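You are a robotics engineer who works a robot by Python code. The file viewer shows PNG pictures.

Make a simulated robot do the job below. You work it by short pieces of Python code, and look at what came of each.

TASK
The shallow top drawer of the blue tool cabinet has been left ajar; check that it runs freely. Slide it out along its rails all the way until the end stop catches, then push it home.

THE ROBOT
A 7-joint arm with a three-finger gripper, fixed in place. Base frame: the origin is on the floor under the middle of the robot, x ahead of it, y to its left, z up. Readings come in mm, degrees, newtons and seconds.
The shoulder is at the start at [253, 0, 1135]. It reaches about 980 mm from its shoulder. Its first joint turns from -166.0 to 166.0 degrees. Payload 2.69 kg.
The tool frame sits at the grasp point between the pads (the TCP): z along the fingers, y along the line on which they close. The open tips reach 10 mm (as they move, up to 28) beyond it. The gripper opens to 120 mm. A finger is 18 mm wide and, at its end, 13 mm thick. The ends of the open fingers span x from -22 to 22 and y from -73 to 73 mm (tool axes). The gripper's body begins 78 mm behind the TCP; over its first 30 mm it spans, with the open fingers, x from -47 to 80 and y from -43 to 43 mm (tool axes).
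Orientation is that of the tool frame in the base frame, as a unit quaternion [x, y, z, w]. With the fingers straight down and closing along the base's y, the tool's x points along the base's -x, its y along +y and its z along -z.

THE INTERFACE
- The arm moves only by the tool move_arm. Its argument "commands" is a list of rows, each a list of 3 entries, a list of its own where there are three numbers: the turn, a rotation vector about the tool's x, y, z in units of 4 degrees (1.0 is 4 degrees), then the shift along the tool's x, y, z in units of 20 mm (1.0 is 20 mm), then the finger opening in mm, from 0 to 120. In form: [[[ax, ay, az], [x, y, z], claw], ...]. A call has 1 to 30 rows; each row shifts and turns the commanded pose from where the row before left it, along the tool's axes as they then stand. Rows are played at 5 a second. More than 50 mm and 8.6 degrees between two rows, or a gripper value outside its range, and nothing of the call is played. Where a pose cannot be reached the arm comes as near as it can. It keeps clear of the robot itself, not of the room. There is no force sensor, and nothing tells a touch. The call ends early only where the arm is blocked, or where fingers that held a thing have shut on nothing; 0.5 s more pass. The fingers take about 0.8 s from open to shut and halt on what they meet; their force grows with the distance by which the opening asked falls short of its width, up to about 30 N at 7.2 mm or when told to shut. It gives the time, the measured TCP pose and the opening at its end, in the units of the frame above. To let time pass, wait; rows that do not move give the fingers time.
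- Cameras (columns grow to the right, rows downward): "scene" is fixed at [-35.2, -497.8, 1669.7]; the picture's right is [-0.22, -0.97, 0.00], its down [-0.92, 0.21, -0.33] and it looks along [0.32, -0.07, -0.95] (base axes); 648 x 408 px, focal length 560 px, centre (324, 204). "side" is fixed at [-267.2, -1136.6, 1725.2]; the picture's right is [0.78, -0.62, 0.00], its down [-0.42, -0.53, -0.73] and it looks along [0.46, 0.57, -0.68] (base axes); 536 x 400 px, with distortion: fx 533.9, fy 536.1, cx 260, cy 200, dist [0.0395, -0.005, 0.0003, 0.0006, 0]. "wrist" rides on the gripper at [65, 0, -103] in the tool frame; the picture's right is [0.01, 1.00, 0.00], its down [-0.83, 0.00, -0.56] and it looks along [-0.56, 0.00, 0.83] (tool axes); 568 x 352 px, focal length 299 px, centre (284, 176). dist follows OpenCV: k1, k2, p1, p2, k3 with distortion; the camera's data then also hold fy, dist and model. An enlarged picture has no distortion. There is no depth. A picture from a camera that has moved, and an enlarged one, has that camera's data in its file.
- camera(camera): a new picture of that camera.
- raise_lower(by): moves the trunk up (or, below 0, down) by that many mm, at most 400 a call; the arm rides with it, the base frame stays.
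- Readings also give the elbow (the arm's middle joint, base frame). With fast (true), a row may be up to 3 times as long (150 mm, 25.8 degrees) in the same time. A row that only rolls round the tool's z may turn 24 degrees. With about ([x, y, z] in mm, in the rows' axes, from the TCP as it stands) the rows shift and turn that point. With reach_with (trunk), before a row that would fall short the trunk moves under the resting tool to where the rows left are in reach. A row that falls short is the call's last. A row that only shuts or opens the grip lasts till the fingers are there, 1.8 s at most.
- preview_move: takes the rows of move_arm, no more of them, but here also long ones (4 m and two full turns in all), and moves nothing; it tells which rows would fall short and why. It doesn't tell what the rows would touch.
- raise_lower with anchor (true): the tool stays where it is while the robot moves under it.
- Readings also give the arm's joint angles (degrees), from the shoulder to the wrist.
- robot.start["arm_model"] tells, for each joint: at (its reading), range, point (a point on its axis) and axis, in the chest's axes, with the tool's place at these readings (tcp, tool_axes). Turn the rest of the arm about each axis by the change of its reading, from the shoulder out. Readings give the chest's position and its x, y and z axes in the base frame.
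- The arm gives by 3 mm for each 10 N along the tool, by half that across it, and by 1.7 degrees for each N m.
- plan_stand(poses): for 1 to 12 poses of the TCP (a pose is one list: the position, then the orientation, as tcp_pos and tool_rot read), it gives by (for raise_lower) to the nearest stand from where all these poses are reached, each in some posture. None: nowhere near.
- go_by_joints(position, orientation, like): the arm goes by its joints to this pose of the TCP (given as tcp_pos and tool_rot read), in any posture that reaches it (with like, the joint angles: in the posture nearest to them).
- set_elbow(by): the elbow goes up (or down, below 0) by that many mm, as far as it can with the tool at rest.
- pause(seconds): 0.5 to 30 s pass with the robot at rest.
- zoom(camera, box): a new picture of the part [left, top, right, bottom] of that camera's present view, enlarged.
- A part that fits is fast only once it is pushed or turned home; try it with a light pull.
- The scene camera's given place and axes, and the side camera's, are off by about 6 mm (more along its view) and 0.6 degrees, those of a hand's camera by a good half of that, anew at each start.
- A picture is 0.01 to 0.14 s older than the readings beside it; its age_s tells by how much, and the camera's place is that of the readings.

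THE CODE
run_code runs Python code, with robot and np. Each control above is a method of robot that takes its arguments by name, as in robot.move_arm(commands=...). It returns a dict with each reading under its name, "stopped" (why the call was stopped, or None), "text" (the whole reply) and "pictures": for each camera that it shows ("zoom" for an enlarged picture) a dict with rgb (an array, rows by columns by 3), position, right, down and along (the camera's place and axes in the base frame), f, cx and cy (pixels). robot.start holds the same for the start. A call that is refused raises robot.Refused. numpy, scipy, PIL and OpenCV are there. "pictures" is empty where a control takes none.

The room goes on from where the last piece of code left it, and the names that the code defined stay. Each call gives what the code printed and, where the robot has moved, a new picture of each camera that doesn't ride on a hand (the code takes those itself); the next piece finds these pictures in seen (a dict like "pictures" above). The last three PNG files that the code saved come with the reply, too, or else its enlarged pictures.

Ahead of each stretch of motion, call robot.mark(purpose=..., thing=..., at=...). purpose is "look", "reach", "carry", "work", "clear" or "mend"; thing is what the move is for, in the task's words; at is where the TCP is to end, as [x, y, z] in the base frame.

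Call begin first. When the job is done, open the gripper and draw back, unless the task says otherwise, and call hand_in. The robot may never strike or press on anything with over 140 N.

Request:
begin()

```text
The code runs in /workdir/runs/start0.
clock: 0.0
tcp_pos: [273.9, -457.7, 1141.9]
tool_rot: [0.0, 1.0, 0.0, -0.001]
gripper_width: 120.0
joint angles: [71.2, 14.7, -19.5, 103.7, 5.5, 62.5, -92.7]
elbow: [284.0, -128.9, 1506.0]
trunk travel left (down, up): [-432.0, 154.0]
chest position: [253.2, -1.2, 1133.5]
chest axes: [[1.0, 0.0004, -0.0005], [-0.0004, 1.0, 0.0006], [0.0005, -0.0006, 1.0]]
at 0 s; pictures: scene, side
```

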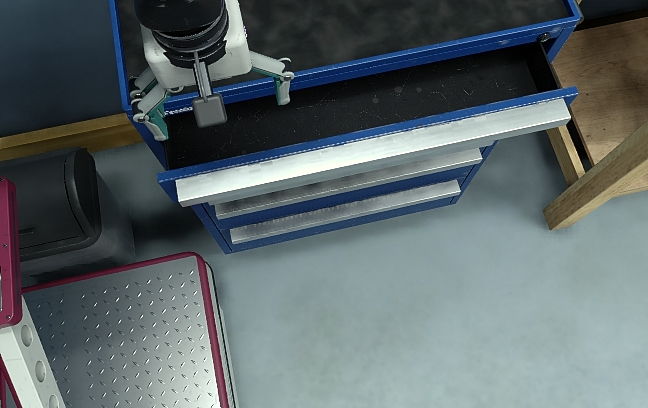

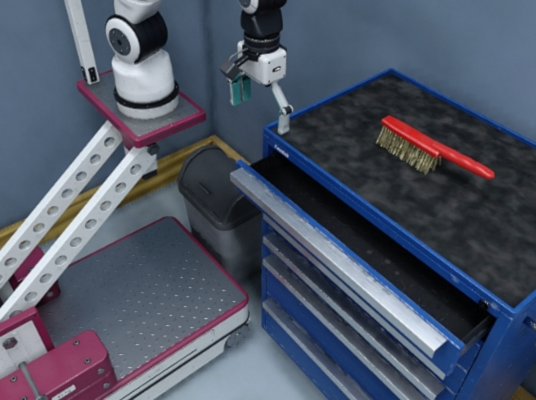

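```python
import json
print({k:(v if k not in('pictures',) else None) for k,v in robot.start.items()})
for k,p in robot.start['pictures'].items():
    print(k,{a:b for a,b in p.items() if a!='rgb'})
z1=robot.zoom(camera='side',box=[400,280,520,400])
z2=robot.zoom(camera='side',box=[210,120,330,240])
z3=robot.camera(camera='wrist')
from PIL import Image
Image.fromarray(z1['pictures']['zoom']['rgb']).save('a.png')
Image.fromarray(z2['pictures']['zoom']['rgb']).save('b.png')
Image.fromarray(z3['pictures']['wrist']['rgb']).save('c.png')
print(z1['text'])
print({a:b for a,b in z1['pictures']['zoom'].items() if a!='rgb'})
```

```text
{'stopped': None, 'text': 'clock: 0.0\ntcp_pos: [273.9, -457.7, 1141.9]\ntool_rot: [0.0, 1.0, 0.0, -0.001]\ngripper_width: 120.0\njoint angles: [71.2, 14.7, -19.5, 103.7, 5.5, 62.5, -92.7]\nelbow: [284.0, -128.9, 1506.0]\ntrunk travel left (down, up): [-432.0, 154.0]\nchest position: [253.2, -1.2, 1133.5]\nchest axes: [[1.0, 0.0004, -0.0005], [-0.0004, 1.0, 0.0006], [0.0005, -0.0006, 1.0]]', 'clock': 0.0, 'tcp_pos': [273.9, -457.7, 1141.9], 'tool_rot': [0.0, 1.0, 0.0, -0.001], 'gripper_width': 120.0, 'joint angles': [71.2, 14.7, -19.5, 103.7, 5.5, 62.5, -92.7], 'elbow': [284.0, -128.9, 1506.0], 'trunk travel left (down, up)': [-432.0, 154.0], 'chest position': [253.2, -1.2, 1133.5], 'chest axes': [[1.0, 0.0004, -0.0005], [-0.0004, 1.0, 0.0006], [0.0005, -0.0006, 1.0]], 'pictures': None, 'arm_model': {'at': [71.23, 14.69, -19.49, 103.72, 5.47, 62.5, -92.68], 'range': [[-164.0, 164.0], [-84.0, 118.0], [-147.0, 147.0], [2.0, 147.0], [-164.0, 164.0], [-115.0, 115.0], [-172.0, 172.0]], 'point': [[-0.5, 0.6, -156.5], [-0.5, 0.7, 1.4], [9.0, -27.5, 115.2], [30.4, -130.7, 371.6], [28.7, -247.2, 354.3], [19.0, -456.8, 245.2], [19.1, -456.9, 175.2]], 'axis':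 [[0.0005, -0.0006, -1.0], [0.9468, 0.3218, 0.0003], [0.0812, -0.2396, 0.9675], [0.9965, -0.0022, -0.0841], [-0.0409, -0.8863, -0.4613], [0.9989, -0.0464, 0.0005], [0.0004, -0.0006, -1.0]], 'slides': [False, False, False, False, False, False, False], 'tcp': [19.1, -457.0, 9.8], 'tool_axes': [[-1.0, -0.0005, -0.0004], [-0.0005, 1.0, -0.0006], [0.0004, -0.0006, -1.0]]}}
scene {'position': array([ -35.2, -497.8, 1669.7]), 'right': array([-0.2241, -0.9746,  0.    ]), 'down': array([-0.9211,  0.2118, -0.3268]), 'along': array([ 0.3184, -0.0732, -0.9451]), 'f': 560.5, 'cx': 324.0, 'cy': 204.0, 'age_s': 0.108}
wrist {'position': array([ 209.6, -459.2, 1244.5]), 'right': array([-5.e-03,  1.e+00, -1.e-04]), 'down': array([0.8317, 0.0043, 0.5553]), 'along': array([ 0.5553,  0.0027, -0.8317]), 'f': 298.6, 'cx': 284.0, 'cy': 176.0, 'age_s': 0.038}
side {'position': array([ -267.2, -1136.6,  1725.2]), 'right': array([ 0.7824, -0.6227,  0.    ]), 'down': array([-0.4229, -0.5313, -0.7341]), 'along': array([ 0.4571,  0.5744, -0.6791]), 'f': 533.9, 'cx': 260.0, 'cy': 200.0, 'fy': 536.1, 'dist': array([ 0.0395, -0.005 ,  0.0003,  0.0006,  0.    ]), 'model': 'radial', 'age_s': 0.115}
3.33 times; it has an f, cx and cy of its own
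{'position': array([ -267.2, -1136.6,  1725.2]), 'right': array([ 0.7824, -0.6227,  0.    ]), 'down': array([-0.4229, -0.5313, -0.7341]), 'along': array([ 0.4571,  0.5744, -0.6791]), 'f': 1779.0, 'cx': -376.4, 'cy': -262.7, 'age_s': 0.115}
at 0 s; pictures: a.png, b.png, c.png
```

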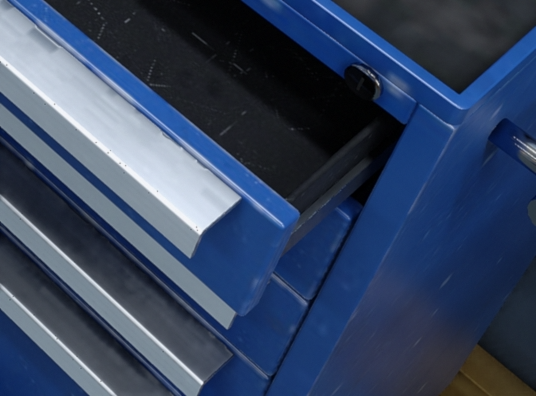

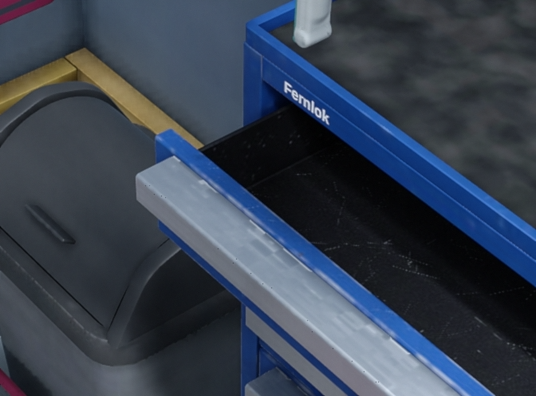

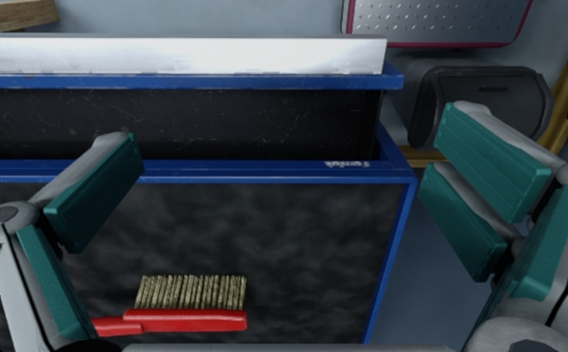

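```python
P={}
def Z(name,cam,box):
    r=robot.zoom(camera=cam,box=box)
    p=r['pictures']['zoom'];P[name]=p
    im=Image.fromarray(p['rgb']); im=im.resize((im.width*2,im.height*2),Image.LANCZOS); im.save(name+'.png')
    print(name,p['rgb'].shape,p['f'],p['cx'],p['cy'])
P['sideR']=z1['pictures']['zoom'];P['sideL']=z2['pictures']['zoom'];P['w0']=z3['pictures']['wrist']
Z('scL','scene',[135,150,255,226])
Z('scR','scene',[500,65,620,141])
Z('siR','side',[415,320,485,390])
```

```text
scL (408, 648, 3) 3008.9 1016.5 289.9
scR (408, 648, 3) 3008.9 -942.9 746.2
siR (396, 536, 3) 3053.0 -808.5 -677.2
at 0 s; pictures: scL.png, scR.png, siR.png
```

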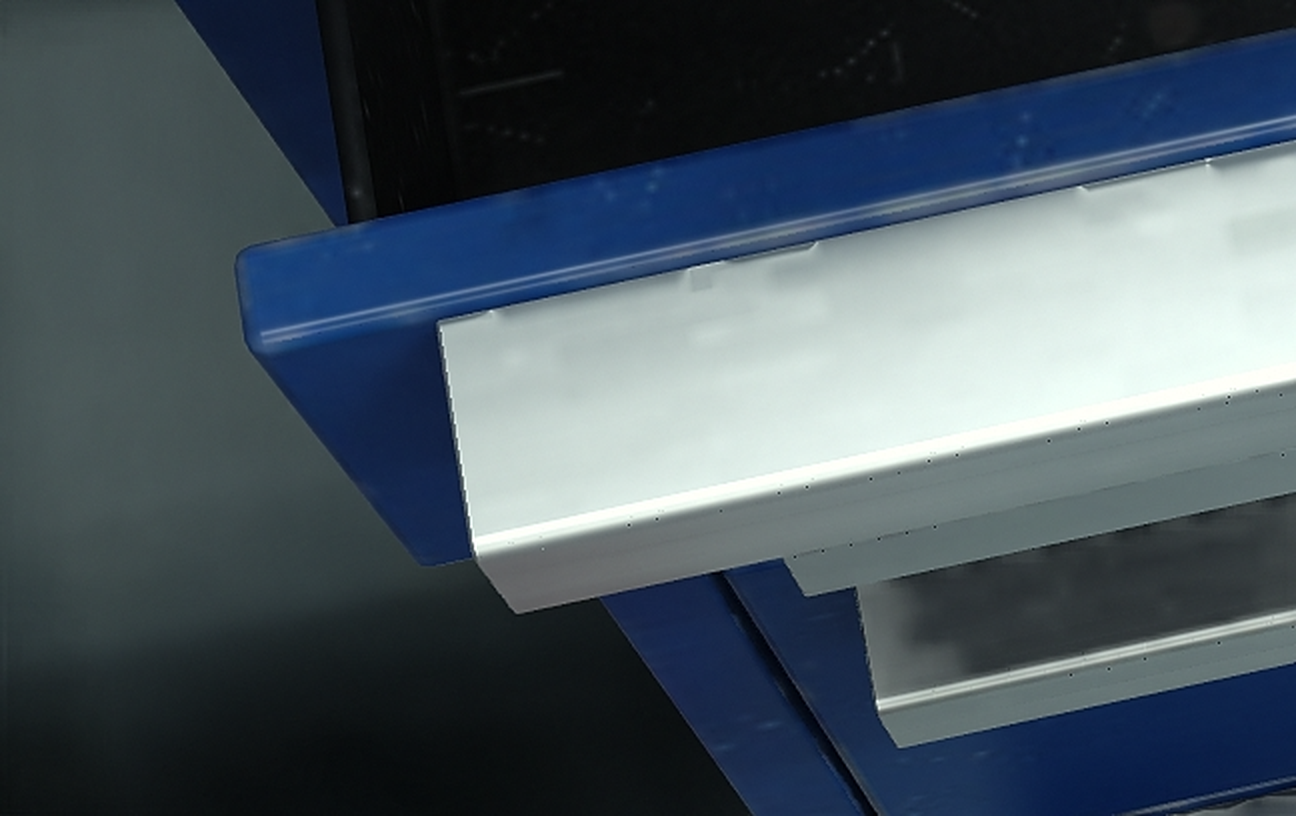

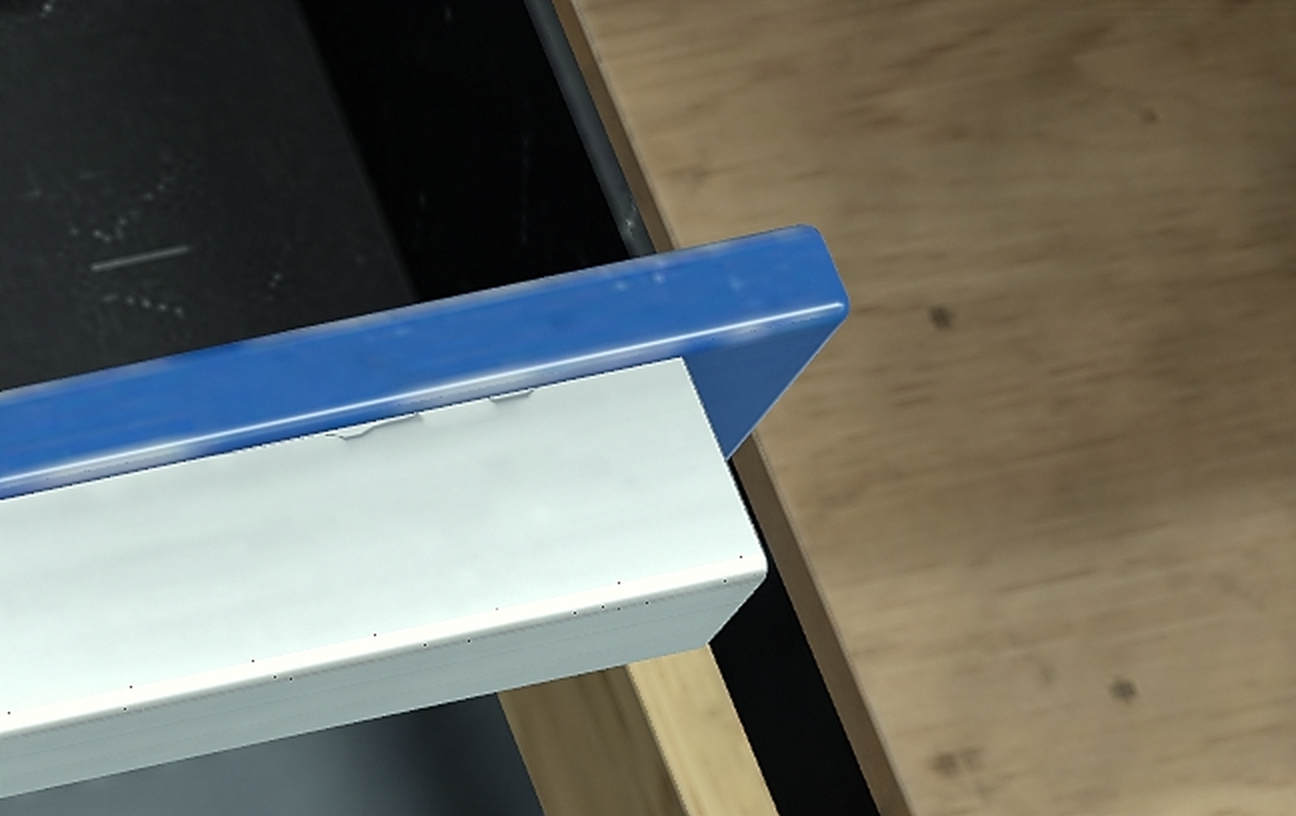

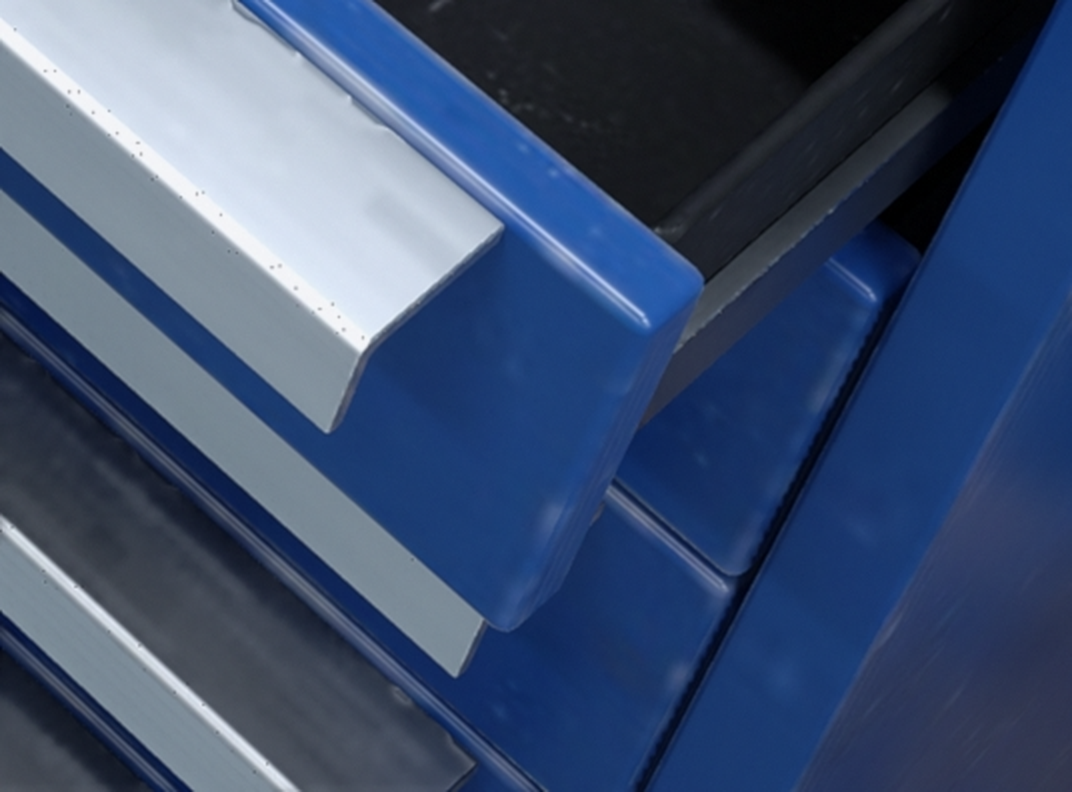

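```python
Z('siL','side',[220,140,290,210])
Z('wL','wrist',[330,25,430,105])
Z('wC','wrist',[330,125,450,200])
```

```text
siL (396, 536, 3) 3031.5 296.4 339.0
wL (352, 568, 3) 1313.7 -138.4 664.4
wC (352, 568, 3) 1401.2 -213.5 239.4
at 0 s; pictures: siL.png, wL.png, wC.png
```

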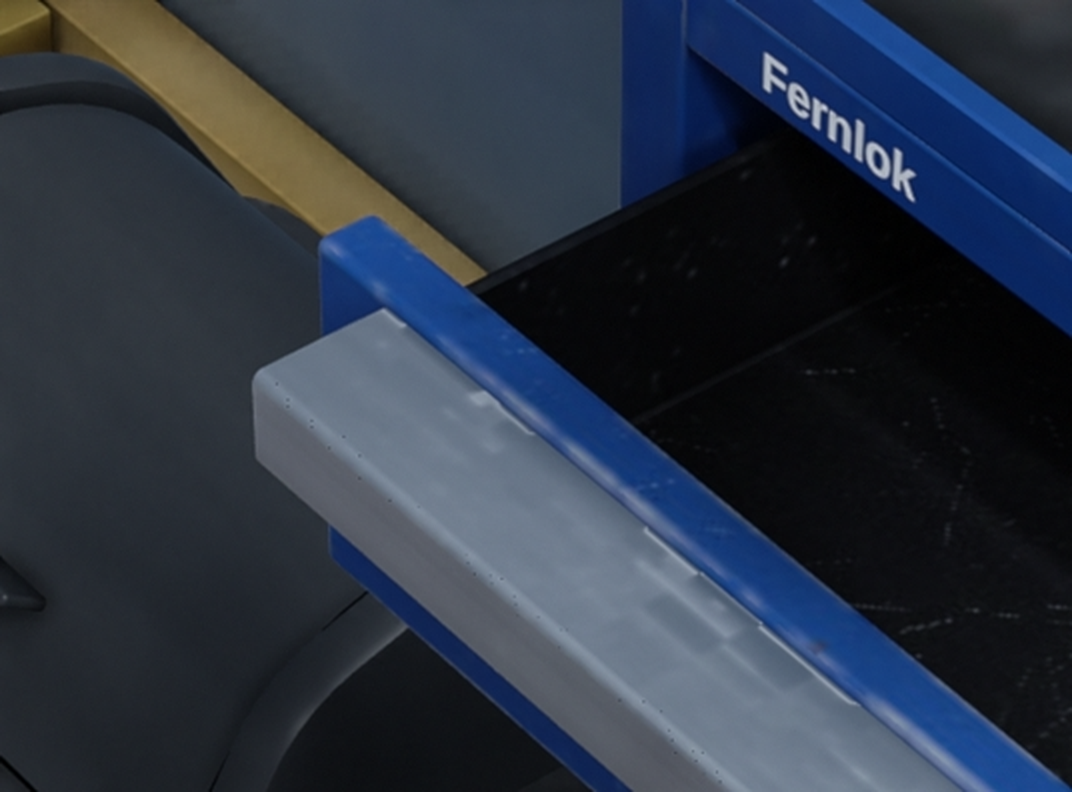

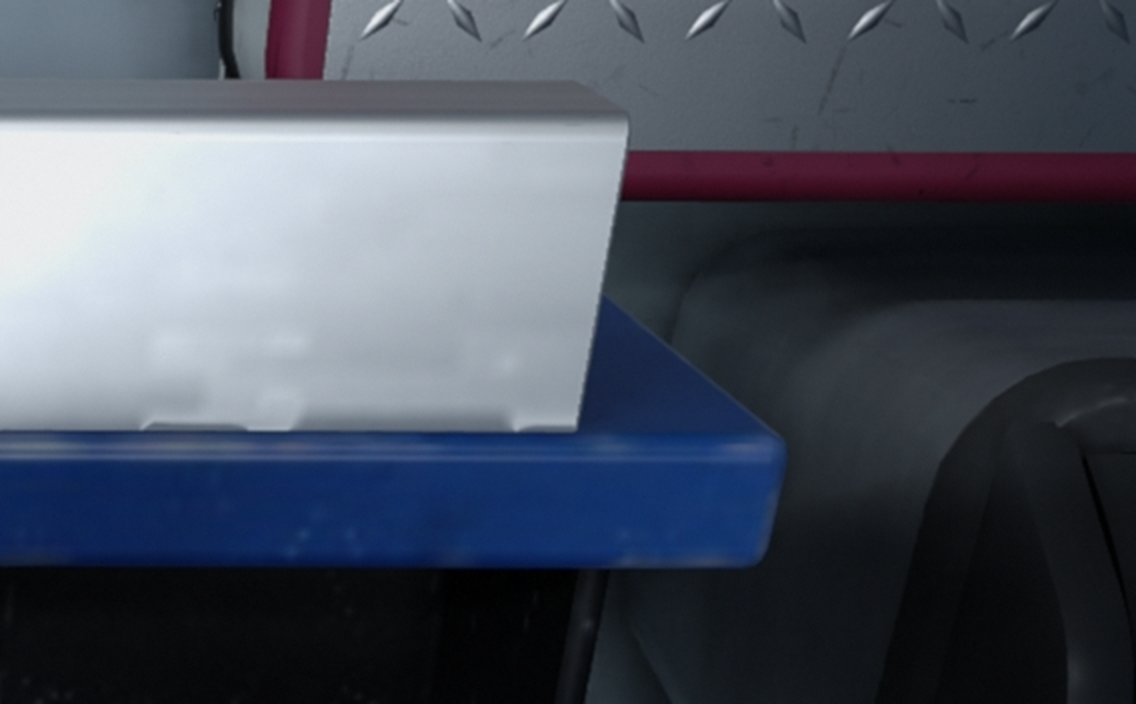

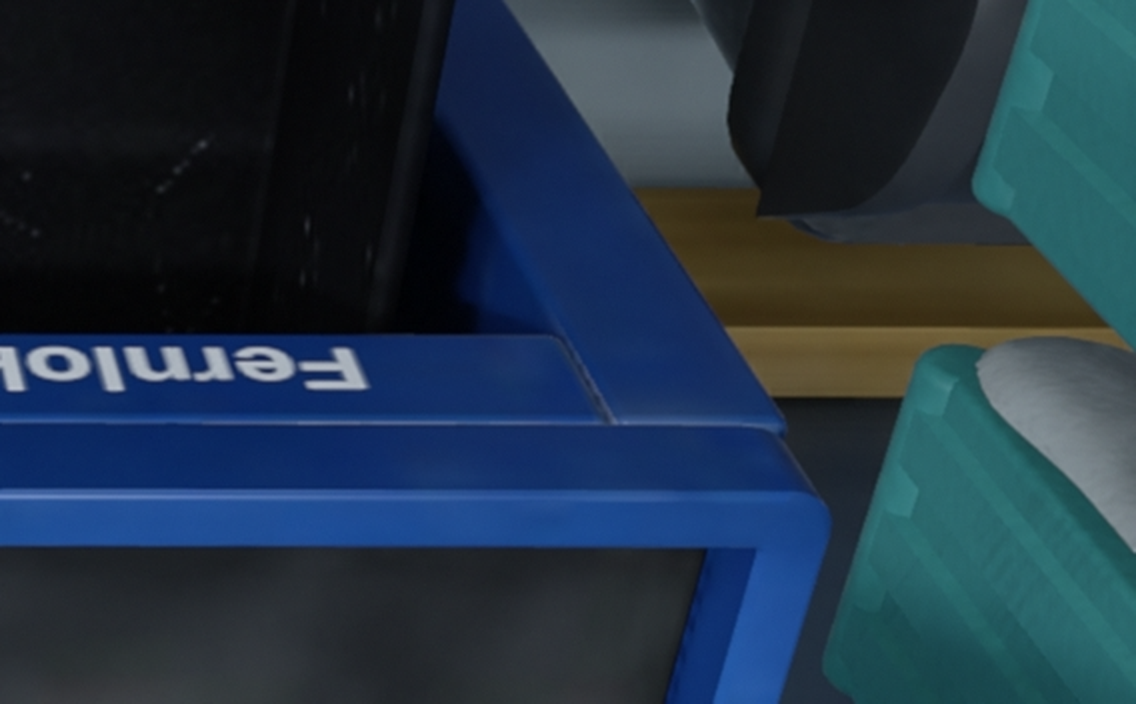

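```python
np.set_printoptions(precision=1,suppress=True)
def ray(p,u,v):
    d=p['along']+p['right']*(u-p['cx'])/p['f']+p['down']*(v-p['cy'])/p.get('fy',p['f'])
    return np.array(p['position'],float),d/np.linalg.norm(d)
def tri(obs):
    A=np.zeros((3,3));b=np.zeros(3);R=[]
    for n,u,v,s in obs:
        o,d=ray(P[n],u/s,v/s);M=np.eye(3)-np.outer(d,d);A+=M;b+=M@o;R.append((o,M))
    x=np.linalg.solve(A,b)
    return x,np.array([np.linalg.norm(M@(x-o)) for o,M in R])
def proj(p,x):
    d=np.array(x)-p['position'];z=d@p['along']
    return np.array([p['cx']+p['f']*(d@p['right'])/z,p['cy']+p.get('fy',p['f'])*(d@p['down'])/z])
def onz(n,u,v,s,z):
    o,d=ray(P[n],u/s,v/s);return o+d*(z-o[2])/d[2]
P['scene']=robot.start['pictures']['scene'];P['side']=robot.start['pictures']['side']
pts={
'hL_root':[('scL',439,322,2),('siL',384,309,2),('wL',578,431,2)],
'hL_lipbot':[('scL',517,613,2),('siL',256,458,2),('wL',575,81,2)],
'hL_topfront':[('scL',473,553,2),('siL',252,375,2),('wL',631,118,2)],
'fL_topback':[('scL',235,250,2),('siL',374,213,2),('wL',764,568,2)],
'fL_topfront':[('scL',248,345,2),('siL',319,240,2),('wL',789,442,2)],
'hR_root':[('scR',683,357,2),('siR',503,226,2)],
'hR_topfront':[('scR',769,569,2),('siR',364,350,2)],
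'hR_lipbot':[('scR',707,645,2),('siR',328,433,2)],
'fR_topback':[('scR',815,222,2),('siR',704,274,2)],
'fR_topfront':[('scR',850,305,2),('siR',648,330,2)],
'F':[('siL',764,53,2),('wC',369,390,2)],
'cabTopL':[('sideL',246,22,1),('wC',832,495,2),('scene',122,110,1)],
'cabTopR':[('sideR',464,110,1),('scene',583,17,1)],
}
X={}
for k,o in pts.items():
    X[k],e=tri(o);print(k,X[k],e)
    if len(o)==3:
        print('   ',tri(o[:2])[0],tri(o[1:])[0],tri(o[::2])[0])
```

```text
hL_root [ 290.9 -362.4  943.9] [2.  3.1 2. ]
    [ 293.4 -360.8  941.6] [ 289.8 -365.5  947.5] [ 290.4 -361.2  941.2]
hL_lipbot [ 257.8 -362.8  922.4] [2.2 2.9 1.7]
    [ 259.9 -361.   919.8] [ 257.1 -365.8  925.9] [ 257.3 -361.4  918.9]
hL_topfront [ 258.3 -362.5  943.9] [2.1 2.6 1.8]
    [ 260.6 -360.5  941.2] [ 257.3 -365.7  947.5] [ 257.8 -361.3  941.2]
fL_topback [ 305.9 -338.7  946.2] [2.2 3.6 2.4]
    [ 308.7 -336.8  943.8] [ 303.9 -343.1  951.4] [ 306.4 -336.4  940.5]
fL_topfront [ 291.8 -339.   946.6] [2.3 3.3 2.6]
    [ 294.9 -336.6  943.7] [ 289.6 -343.8  952.1] [ 291.7 -337.1  942.2]
hR_root [ 293.7 -936.6  937.5] [0.3 0.3]
hR_topfront [ 260.9 -936.7  936.9] [0.6 0.6]
hR_lipbot [ 260.1 -936.8  915.3] [0.3 0.3]
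fR_topback [ 308.6 -960.6  939.8] [0.3 0.3]
fR_topfront [ 295.4 -961.   938.8] [0. 0.]
F [ 388.3 -365.   963.4] [3.7 3.7]
cabTopL [ 393.5 -312.4  981. ] [5.8 5.5 2.2]
    [ 385.7 -321.8  991.4] [ 402.1 -305.1  962.4] [ 396.7 -310.8  981.3]
cabTopR [ 393.1 -985.9  981.8] [1.2 1.2]
at 0 s; pictures: none, as the robot has not moved
```

```python
Z('siB','side',[355,45,425,115])
Z('siG','side',[205,45,305,145])
Z('scG','scene',[115,30,315,156])
print('back corner',onz('side',392,69,1,981))
print('leg',onz('scene',552,230,1,0),onz('scene',543,210,1,0))
print('cab bottom',onz('scene',226,254,1,0),onz('scene',457,203,1,0),onz('scene',226,254,1,100),onz('scene',457,203,1,100))
```

```text
siB (396, 536, 3) 3042.2 -469.0 875.7
siG (396, 536, 3) 2129.8 287.9 614.0
scG (408, 648, 3) 1814.9 677.0 563.4
back corner [ 855.5 -317.1  981. ]
leg [  285.6 -1297.3     0. ] [  353.8 -1292.9     0. ]
cab bottom [ 436.8 -298.8    0. ] [  436.6 -1036.7     0. ] [ 408.5 -310.7  100. ] [  408.3 -1004.4   100. ]
at 0 s; pictures: siB.png, siG.png, scG.png
```

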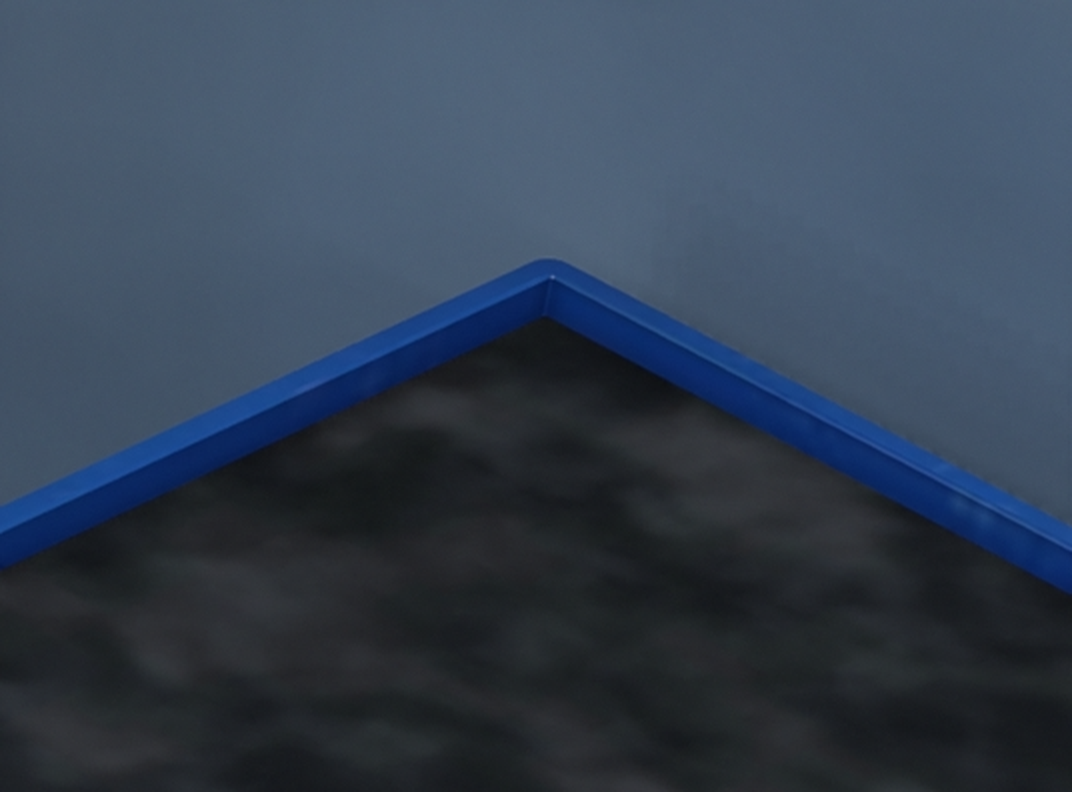

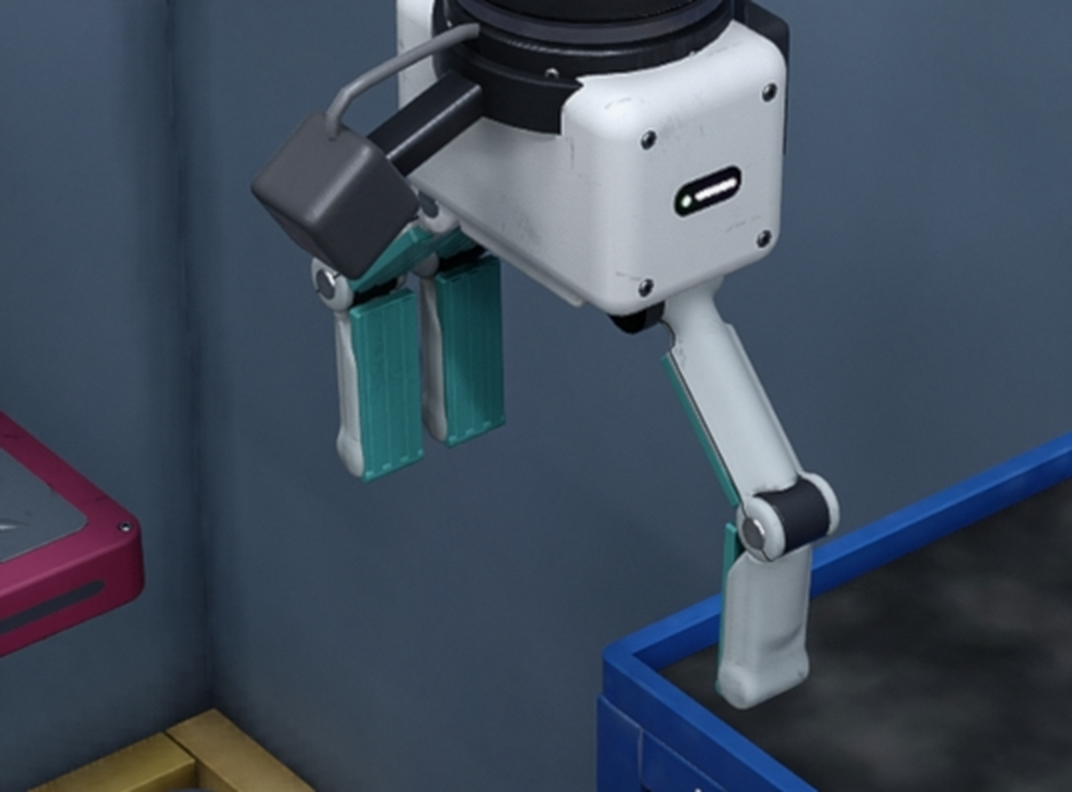

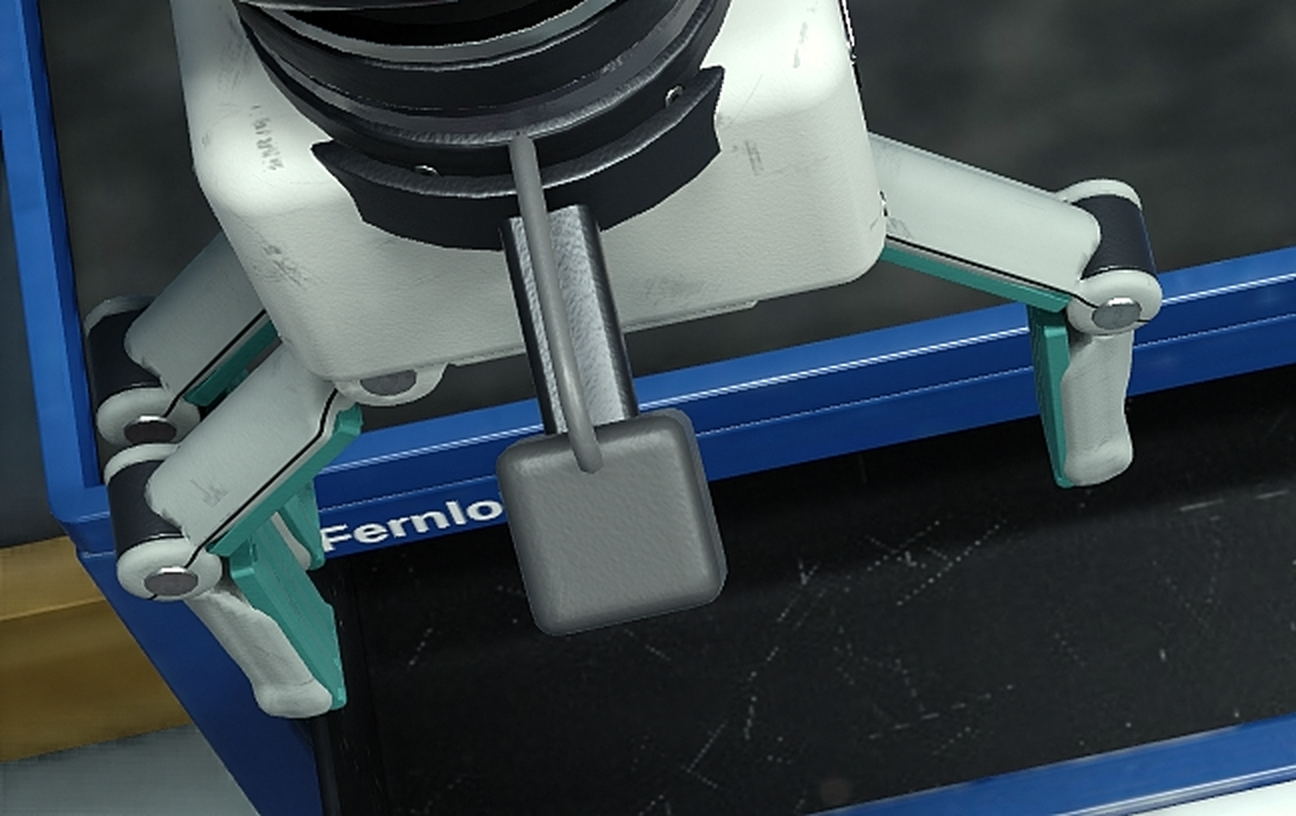

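```python
from scipy.spatial.transform import Rotation as Rot, Slerp
am=robot.start['arm_model']
def fk(q,chest=np.array([253.2,-1.2,1133.5])):
    pts=[np.array(p,float) for p in am['point']]+[np.array(am['tcp'],float)]
    ax=[np.array(a,float) for a in am['axis']];R=np.array(am['tool_axes']).T
    for i in range(7):
        r=Rot.from_rotvec(ax[i]/np.linalg.norm(ax[i])*np.radians(q[i]-am['at'][i])).as_matrix()
        for j in range(i+1,8): pts[j]=pts[i]+r@(pts[j]-pts[i])
        for j in range(i+1,7): ax[j]=r@ax[j]
        R=r@R
    return [p+chest for p in pts],R
def ori(yaw,s,pitch=0):
    a=np.radians(yaw);b=np.radians(pitch)
    z=np.array([np.cos(a)*np.cos(b),np.sin(a)*np.cos(b),-np.sin(b)])
    y=s*np.array([np.cos(a)*np.sin(b),np.sin(a)*np.sin(b),np.cos(b)])
    return Rot.from_matrix(np.array([np.cross(y,z),y,z]).T)
def rows(p0,R0,way):
    out=[];p=np.array(p0,float);R=R0
    for p1,R1,g in way:
        rv=np.degrees((R.inv()*R1).as_rotvec())/4
        sh=R.inv().apply(np.array(p1,float)-p)/20
        out.append([[float(v) for v in rv],[float(v) for v in sh],float(g)]);p=np.array(p1,float);R=R1
    return out
p0=np.array(robot.start['tcp_pos']);R0=Rot.from_quat(robot.start['tool_rot'])
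for s in(1,-1):
  for yaw in(0,-15,-30):
    for y in(-650,-560):
        R=ori(yaw,s)
        way=[([170,y,960],R,60),([200,y,930],R,60),([260,y,930],R,60)]+[([x,y,930],R,60) for x in(150,100,50,0,-50)]+[([365,y,930],R,60)]
        r=robot.preview_move(commands=rows(p0,R0,way))
        print(s,yaw,y,r['text'][:600]);print()
print(r.keys())
```

```text
1 0 -650 would fall short: row 4, 5, 6, 7, 8, 9 (row 4: the arm is stretched; short by 40.0 mm and 0.0 degrees; another posture of the arm reaches the last pose; with reach_with the robot looks for a place from which the rows are in reach)

1 0 -560 would fall short: row 7, 8, 9 (row 7: joint 6 at its end (1 is at the shoulder); short by 50.0 mm and 0.0 degrees; another posture of the arm reaches the last pose; with reach_with the robot looks for a place from which the rows are in reach)

1 -15 -650 would fall short: row 6, 7, 8, 9 (row 6: the arm is stretched; short by 24.0 mm and 0.0 degrees; another posture of the arm reaches the last pose; with reach_with the robot looks for a place from which the rows are in reach)

1 -15 -560 would fall short: row 8 (row 8: joint 6 at its end (1 is at the shoulder); short by 18.0 mm and 0.0 degrees; another posture of the arm reaches the last pose; with reach_with the robot looks for a place from which the rows are in reach)

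1 -30 -650 would fall short: row 8 (row 8: the arm is stretched; short by 30.0 mm and 0.0 degrees; another posture of the arm reaches the last pose; with reach_with the robot looks for a place from which the rows are in reach)

1 -30 -560 every row is in reach

-1 0 -650 would fall short: row 1, 2, 3, 4, 5, 6, 7, 8, 9 (row 1: joint 2, 7 at its end (1 is at the shoulder); short by 10.0 mm and 5.0 degrees; another posture of the arm reaches the last pose; with reach_with the robot looks for a place from which the rows are in reach)

-1 0 -560 would fall short: row 1, 2, 3, 4, 5, 6, 7, 8, 9 (row 1: joint 2, 7 at its end (1 is at the shoulder); short by 6.0 mm and 3.0 degrees; another posture of the arm reaches the last pose; with reach_with the robot looks for a place from which the rows are in reach)

-1 -15 -650 would fall short: row 1, 2, 3, 4, 5, 6, 7, 8, 9 (row 1: joint 2, 7 at its end (1 is at the shoulder); short by 7.0 mm and 3.0 degrees; another posture of the arm reaches the last pose; with reach_with the robot looks for a place from which the rows are in reach)

-1 -15 -560 would fall short: row 1, 2, 3, 4, 5, 6, 7, 8, 9 (row 1: joint 1, 7 at its end (1 is at the shoulder); short by 86.0 mm and 42.0 degrees; another posture of the arm reaches the last pose; with reach_with the robot looks for a place from which the rows are in reach)

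-1 -30 -650 would fall short: row 1, 2, 3, 4, 5, 6, 7, 8, 9 (row 1: joint 2, 7 at its end (1 is at the shoulder); short by 3.0 mm and 1.0 degrees; another posture of the arm reaches the last pose; with reach_with the robot looks for a place from which the rows are in reach)

-1 -30 -560 would fall short: row 1, 2, 3, 4, 5, 6, 7, 8, 9 (row 1: joint 1, 2 at its end (1 is at the shoulder); short by 89.0 mm and 40.0 degrees; another posture of the arm reaches the last pose; with reach_with the robot looks for a place from which the rows are in reach)

dict_keys(['stopped', 'text', 'would fall short', 'pictures'])
at 0 s; pictures: scene, side
```

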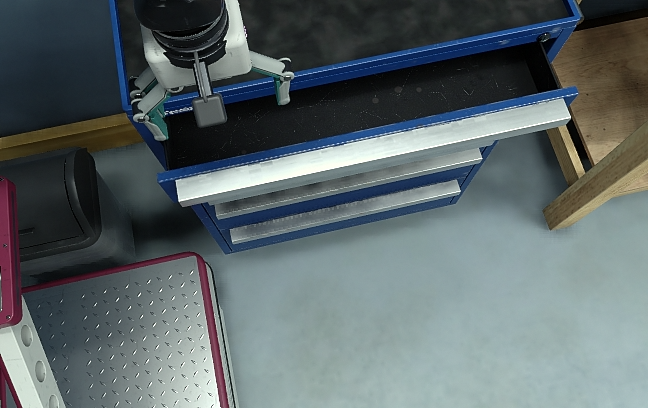

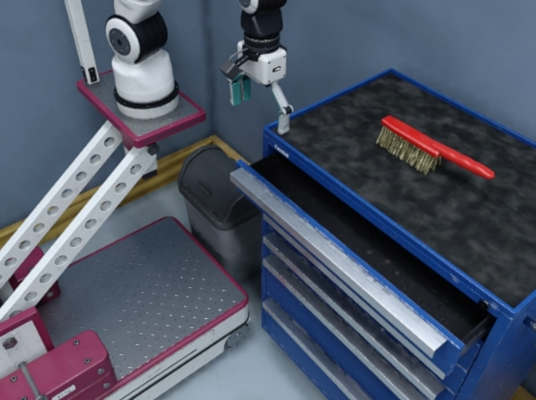

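```python
def ease(n,a=0.25):
    t=np.linspace(0,1,2001);v=np.minimum(1,np.minimum(t,1-t)/a);v=np.sin(v*np.pi/2)
    s=np.concatenate([[0],np.cumsum((v[1:]+v[:-1])/2)]);s/=s[-1]
    return np.interp(np.arange(1,n+1)/n,t,s)
def approach(yaw,y,n=22):
    R=ori(yaw,1);sl=Slerp([0,1],Rot.concatenate([R0,R]))
    e=np.array([195,y-58*np.tan(np.radians(yaw)),931]);c=np.array([140,e[1]+20,960])
    return [((1-s)**2*p0+2*s*(1-s)*c+s*s*e,sl(min(s,1)),120-60*s) for s in ease(n)],R
for yaw,y in[(-15,-560),(-20,-560),(-20,-580),(-25,-560),(-25,-580),(-25,-600),(-30,-580),(-30,-600)]:
    w,R=approach(yaw,y)
    w2=w+[([x,y,930],R,60) for x in(253,355,100,0,-20,-40,-60,-80)]
    r=robot.preview_move(commands=rows(p0,R0,w2));print(yaw,y,r['text'][:160])
print(np.array([[np.linalg.norm(a)*4,np.linalg.norm(b)*20] for a,b,c in rows(p0,R0,w)]).max(0))
```

```text
-15 -560 would fall short: row 28, 29, 30 (row 28: joint 6 at its end (1 is at the shoulder); short by 7.0 mm and 0.0 degrees; the last pose is in reach with the trunk m
-20 -560 would fall short: row 29, 30 (row 29: joint 6 at its end (1 is at the shoulder); short by 4.0 mm and 0.0 degrees; the last pose is in reach with the trunk moved
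-20 -580 would fall short: row 29, 30 (row 29: joint 6 at its end (1 is at the shoulder); short by 21.0 mm and 0.0 degrees; the last pose is in reach with the trunk move
-25 -560 every row is in reach
-25 -580 would fall short: row 30 (row 30: the arm is stretched; short by 17.0 mm and 0.0 degrees; the last pose is in reach with the trunk moved by 50.0 mm; with reach_
-25 -600 would fall short: row 29, 30 (row 29: the arm is stretched; short by 14.0 mm and 0.0 degrees; the last pose is in reach with the trunk moved by 100.0 mm; with r
-30 -580 every row is in reach
-30 -600 would fall short: row 30 (row 30: the arm is stretched; short by 9.0 mm and 0.0 degrees; the last pose is in reach with the trunk moved by 50.0 mm; with reach_w
[ 7.7 22.2]
at 0 s; pictures: scene, side
```

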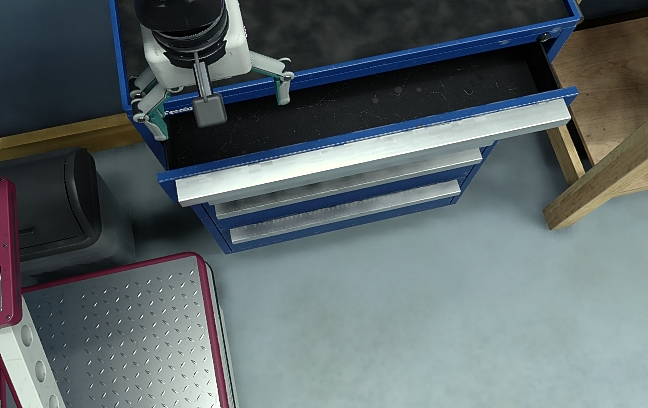

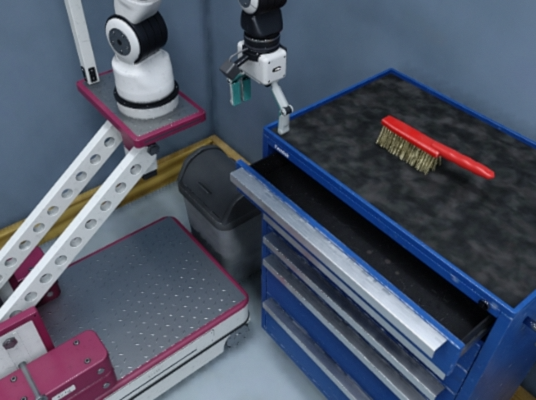

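```python
YAW=-21;YG=-560
w,RG=approach(YAW,YG)
import itertools
def hull(g):
    h=g/2+18
    return np.array(list(itertools.product([-22,22],[-h,h],[-40,28]))+list(itertools.product([-47,90],[-50,50],[-78,-240])),float)
def dist(q):
    return np.hypot(np.maximum(255-q[:,0],0),np.maximum(q[:,2]-950,0)).min()
cl=[dist(p+R.apply(hull(g))) for p,R,g in w];print(np.array(cl))
assert min(cl)>20
robot.mark(purpose='reach',thing='handle of the top drawer',at=[253,YG,931])
r=robot.move_arm(commands=rows(p0,R0,w));print(r['text'])
cmd=w[-1][0].copy();print(cmd,RG.as_quat())
c=robot.camera(camera='wrist');P['w1']=c['pictures']['wrist']
Image.fromarray(P['w1']['rgb']).resize((1136,704),Image.LANCZOS).save('w1.png')
def ZP(name,cam,x,h=35):
    u,v=proj(P[cam],x);asp=P[cam]['rgb'].shape[1]/P[cam]['rgb'].shape[0]
    Z(name,cam,[int(u-h*asp),int(v-h),int(u+h*asp),int(v+h)])
ZP('si1','side',[235,-550,930]);ZP('sc1','scene',[235,-550,930],45)
```

```text
[160.3 150.  135.  118.2  99.6  82.6  69.5  61.1  57.7  58.3  61.7  64.6
  60.5  56.9  53.6  50.7  47.8  45.1  38.7  31.9  27.5  26. ]
clock: 5.6
tcp_pos: [193.3, -538.1, 931.9]
tool_rot: [0.583, 0.402, 0.401, 0.581]
gripper_width: 61.1
joint angles: [119.3, 67.7, -3.3, 92.5, 81.9, 96.0, -70.9]
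elbow: [67.7, -325.9, 1246.1]
joints allow a turn about the tool's z of: [240.0, -100.0]
trunk travel left (down, up): [-432.0, 154.0]
chest position: [252.9, -1.6, 1133.6]
chest axes: [[1.0, 0.0, -0.0002], [0.0, 1.0, 0.0009], [0.0002, -0.0009, 1.0]]
[ 195.  -537.7  931. ] [0.6 0.4 0.4 0.6]
si1 (396, 536, 3) 3031.5 194.1 39.7
sc1 (408, 648, 3) 2539.8 358.0 262.9
at 6 s; pictures: scene, side, w1.png, si1.png, sc1.png
```

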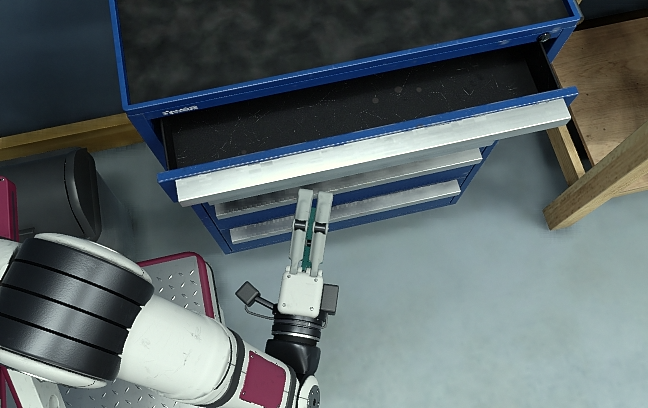

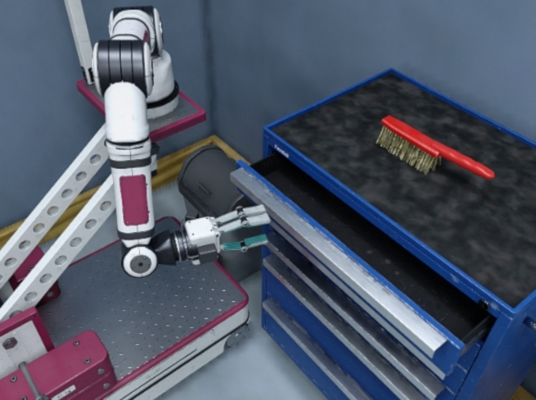

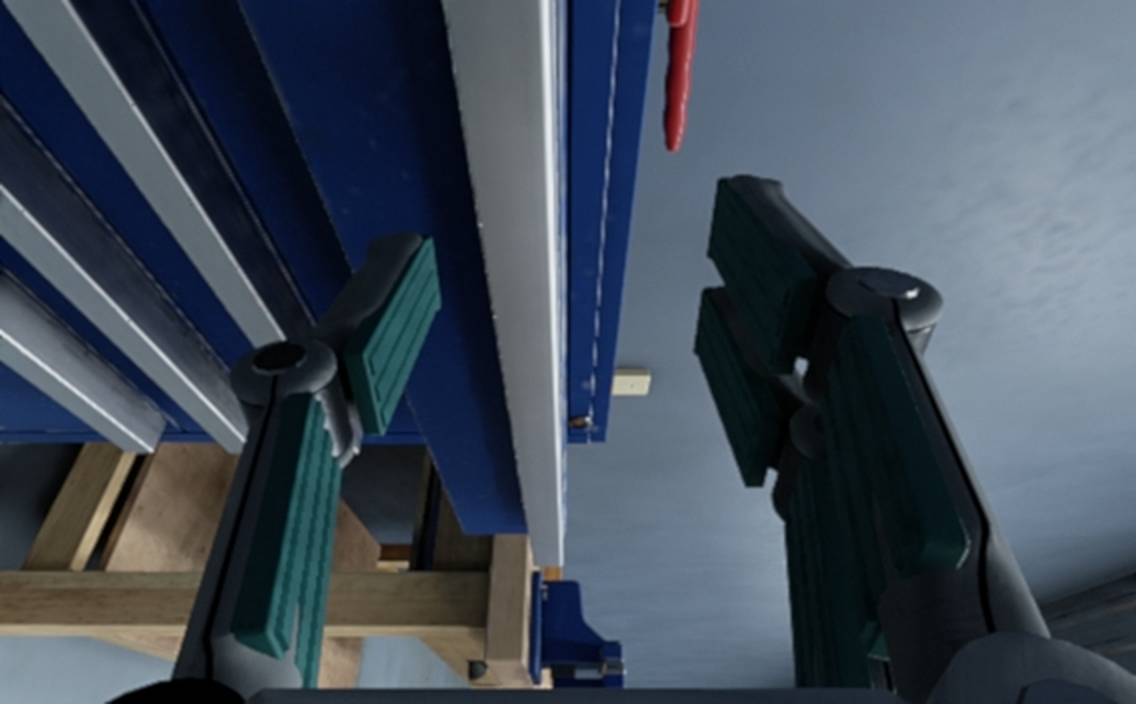

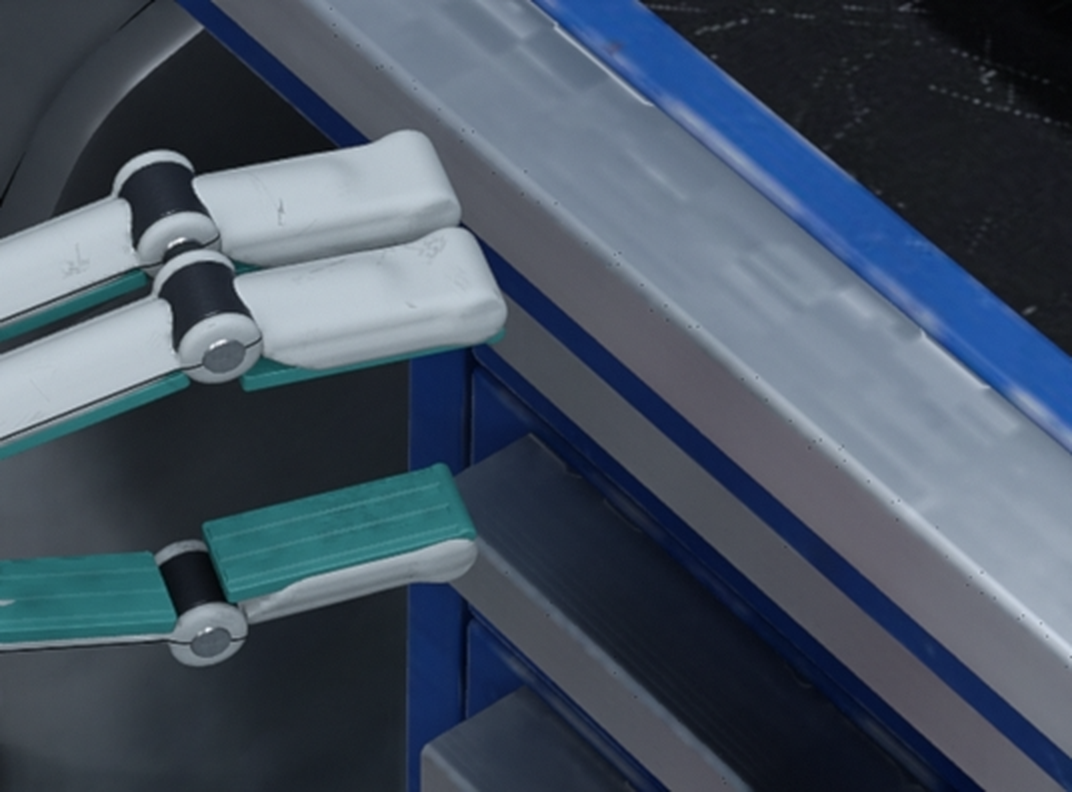

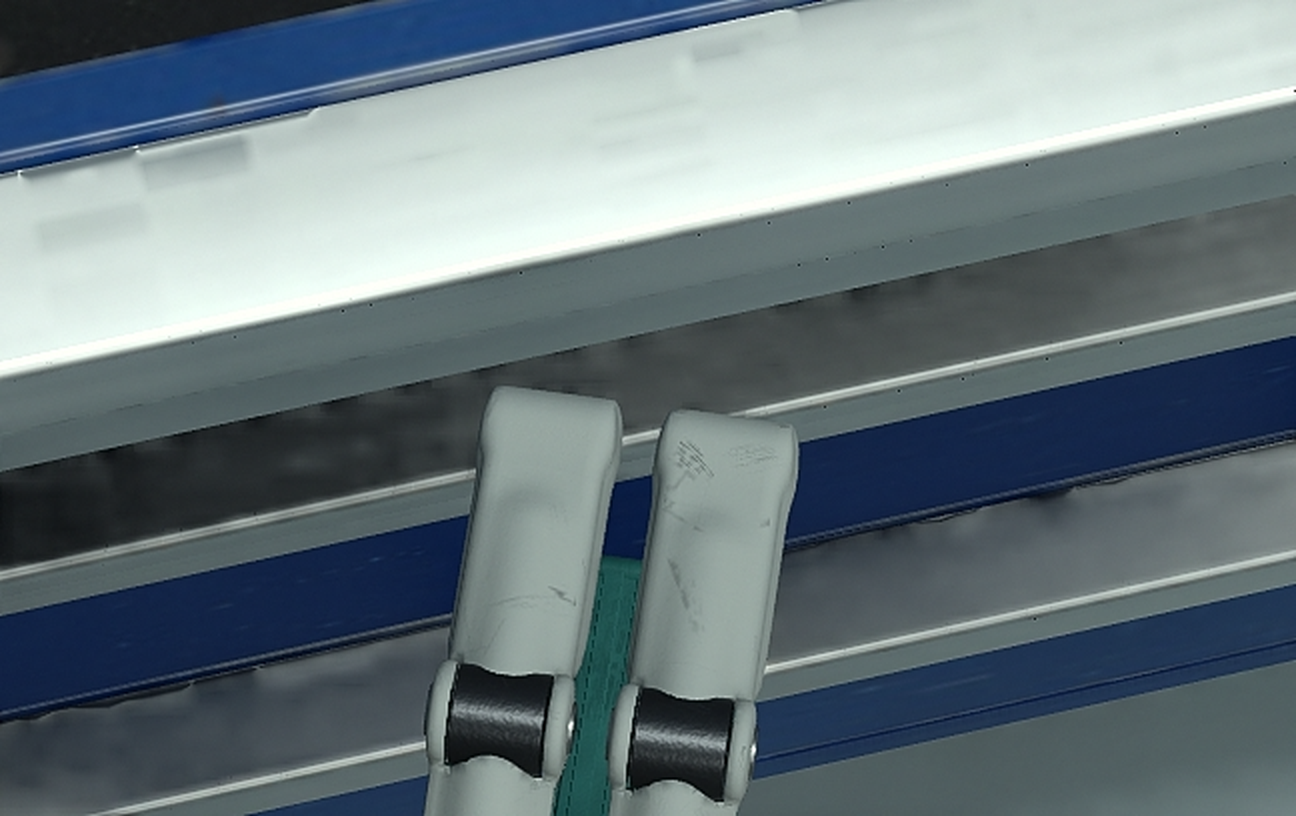

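```python
p1=np.array(r['tcp_pos']);R1=Rot.from_quat(r['tool_rot'])
print({a:b for a,b in P['w1'].items() if a!='rgb'})
for t in([9,-30.5,27.3],[-9,-30.5,27.3],[22,30.5,27.3],[-22,30.5,27.3]):
    x=p1+R1.apply(t);print(t,x,[proj(P[n],x)*2 for n in('w1','si1','sc1')])
for t in([9,-60,10],[-9,-60,10],[22,60,10],[-22,60,10]):
    x=p0+R0.apply(t);print(t,x,[proj(P[n],x)*2 for n in('siG','scG')],proj(P['w0'],x))
Z('w1a','wrist',[205,200,345,290])
Z('w1b','wrist',[190,70,390,190])
Z('w1c','wrist',[200,0,340,87])
```

```text
{'position': array([ 122. , -440.4,  931.1]), 'right': array([0., 0., 1.]), 'down': array([-0.8, -0.6,  0. ]), 'along': array([ 0.6, -0.8,  0. ]), 'f': 298.6, 'cx': 284.0, 'cy': 176.0, 'age_s': 0.018}
[9, -30.5, 27.3] [ 221.9 -539.3  901.3] [array([439. , 247.1]), array([446.2, 513.5]), array([608.6, 560. ])]
[-9, -30.5, 27.3] [ 215.5 -556.2  901.3] [array([447.4, 314.3]), array([476.7, 581.8]), array([720.3, 574.6])]
[22, 30.5, 27.3] [ 226.7 -527.3  962.3] [array([709.4, 193. ]), array([427.1, 231.4]), array([514.1, 415.8])]
[-22, 30.5, 27.3] [ 211.1 -568.4  962.3] [array([686.5, 357.9]), array([504.6, 398.2]), array([808., 454.])]
[9, -60, 10] [ 264.9 -517.7 1131.9] [array([707.3, 724.9]), array([1067. ,  497.9])] [142.7 135.6]
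[-9, -60, 10] [ 282.9 -517.7 1131.9] [array([765.6, 697. ]), array([1045.8,  405.4])] [153.  171.9]
[22, 60, 10] [ 251.9 -397.7 1131.9] [array([359.8, 521.4]), array([361.9, 713.2])] [440.1 107.1]
[-22, 60, 10] [ 295.9 -397.7 1131.9] [array([499. , 461.8]), array([325.9, 480.4])] [412.7 196. ]
w1a (352, 568, 3) 1167.7 319.2 -93.9
w1b (352, 568, 3) 847.9 267.0 306.6
w1c (352, 568, 3) 1208.0 340.6 712.1
at 6 s; pictures: w1a.png, w1b.png, w1c.png
```

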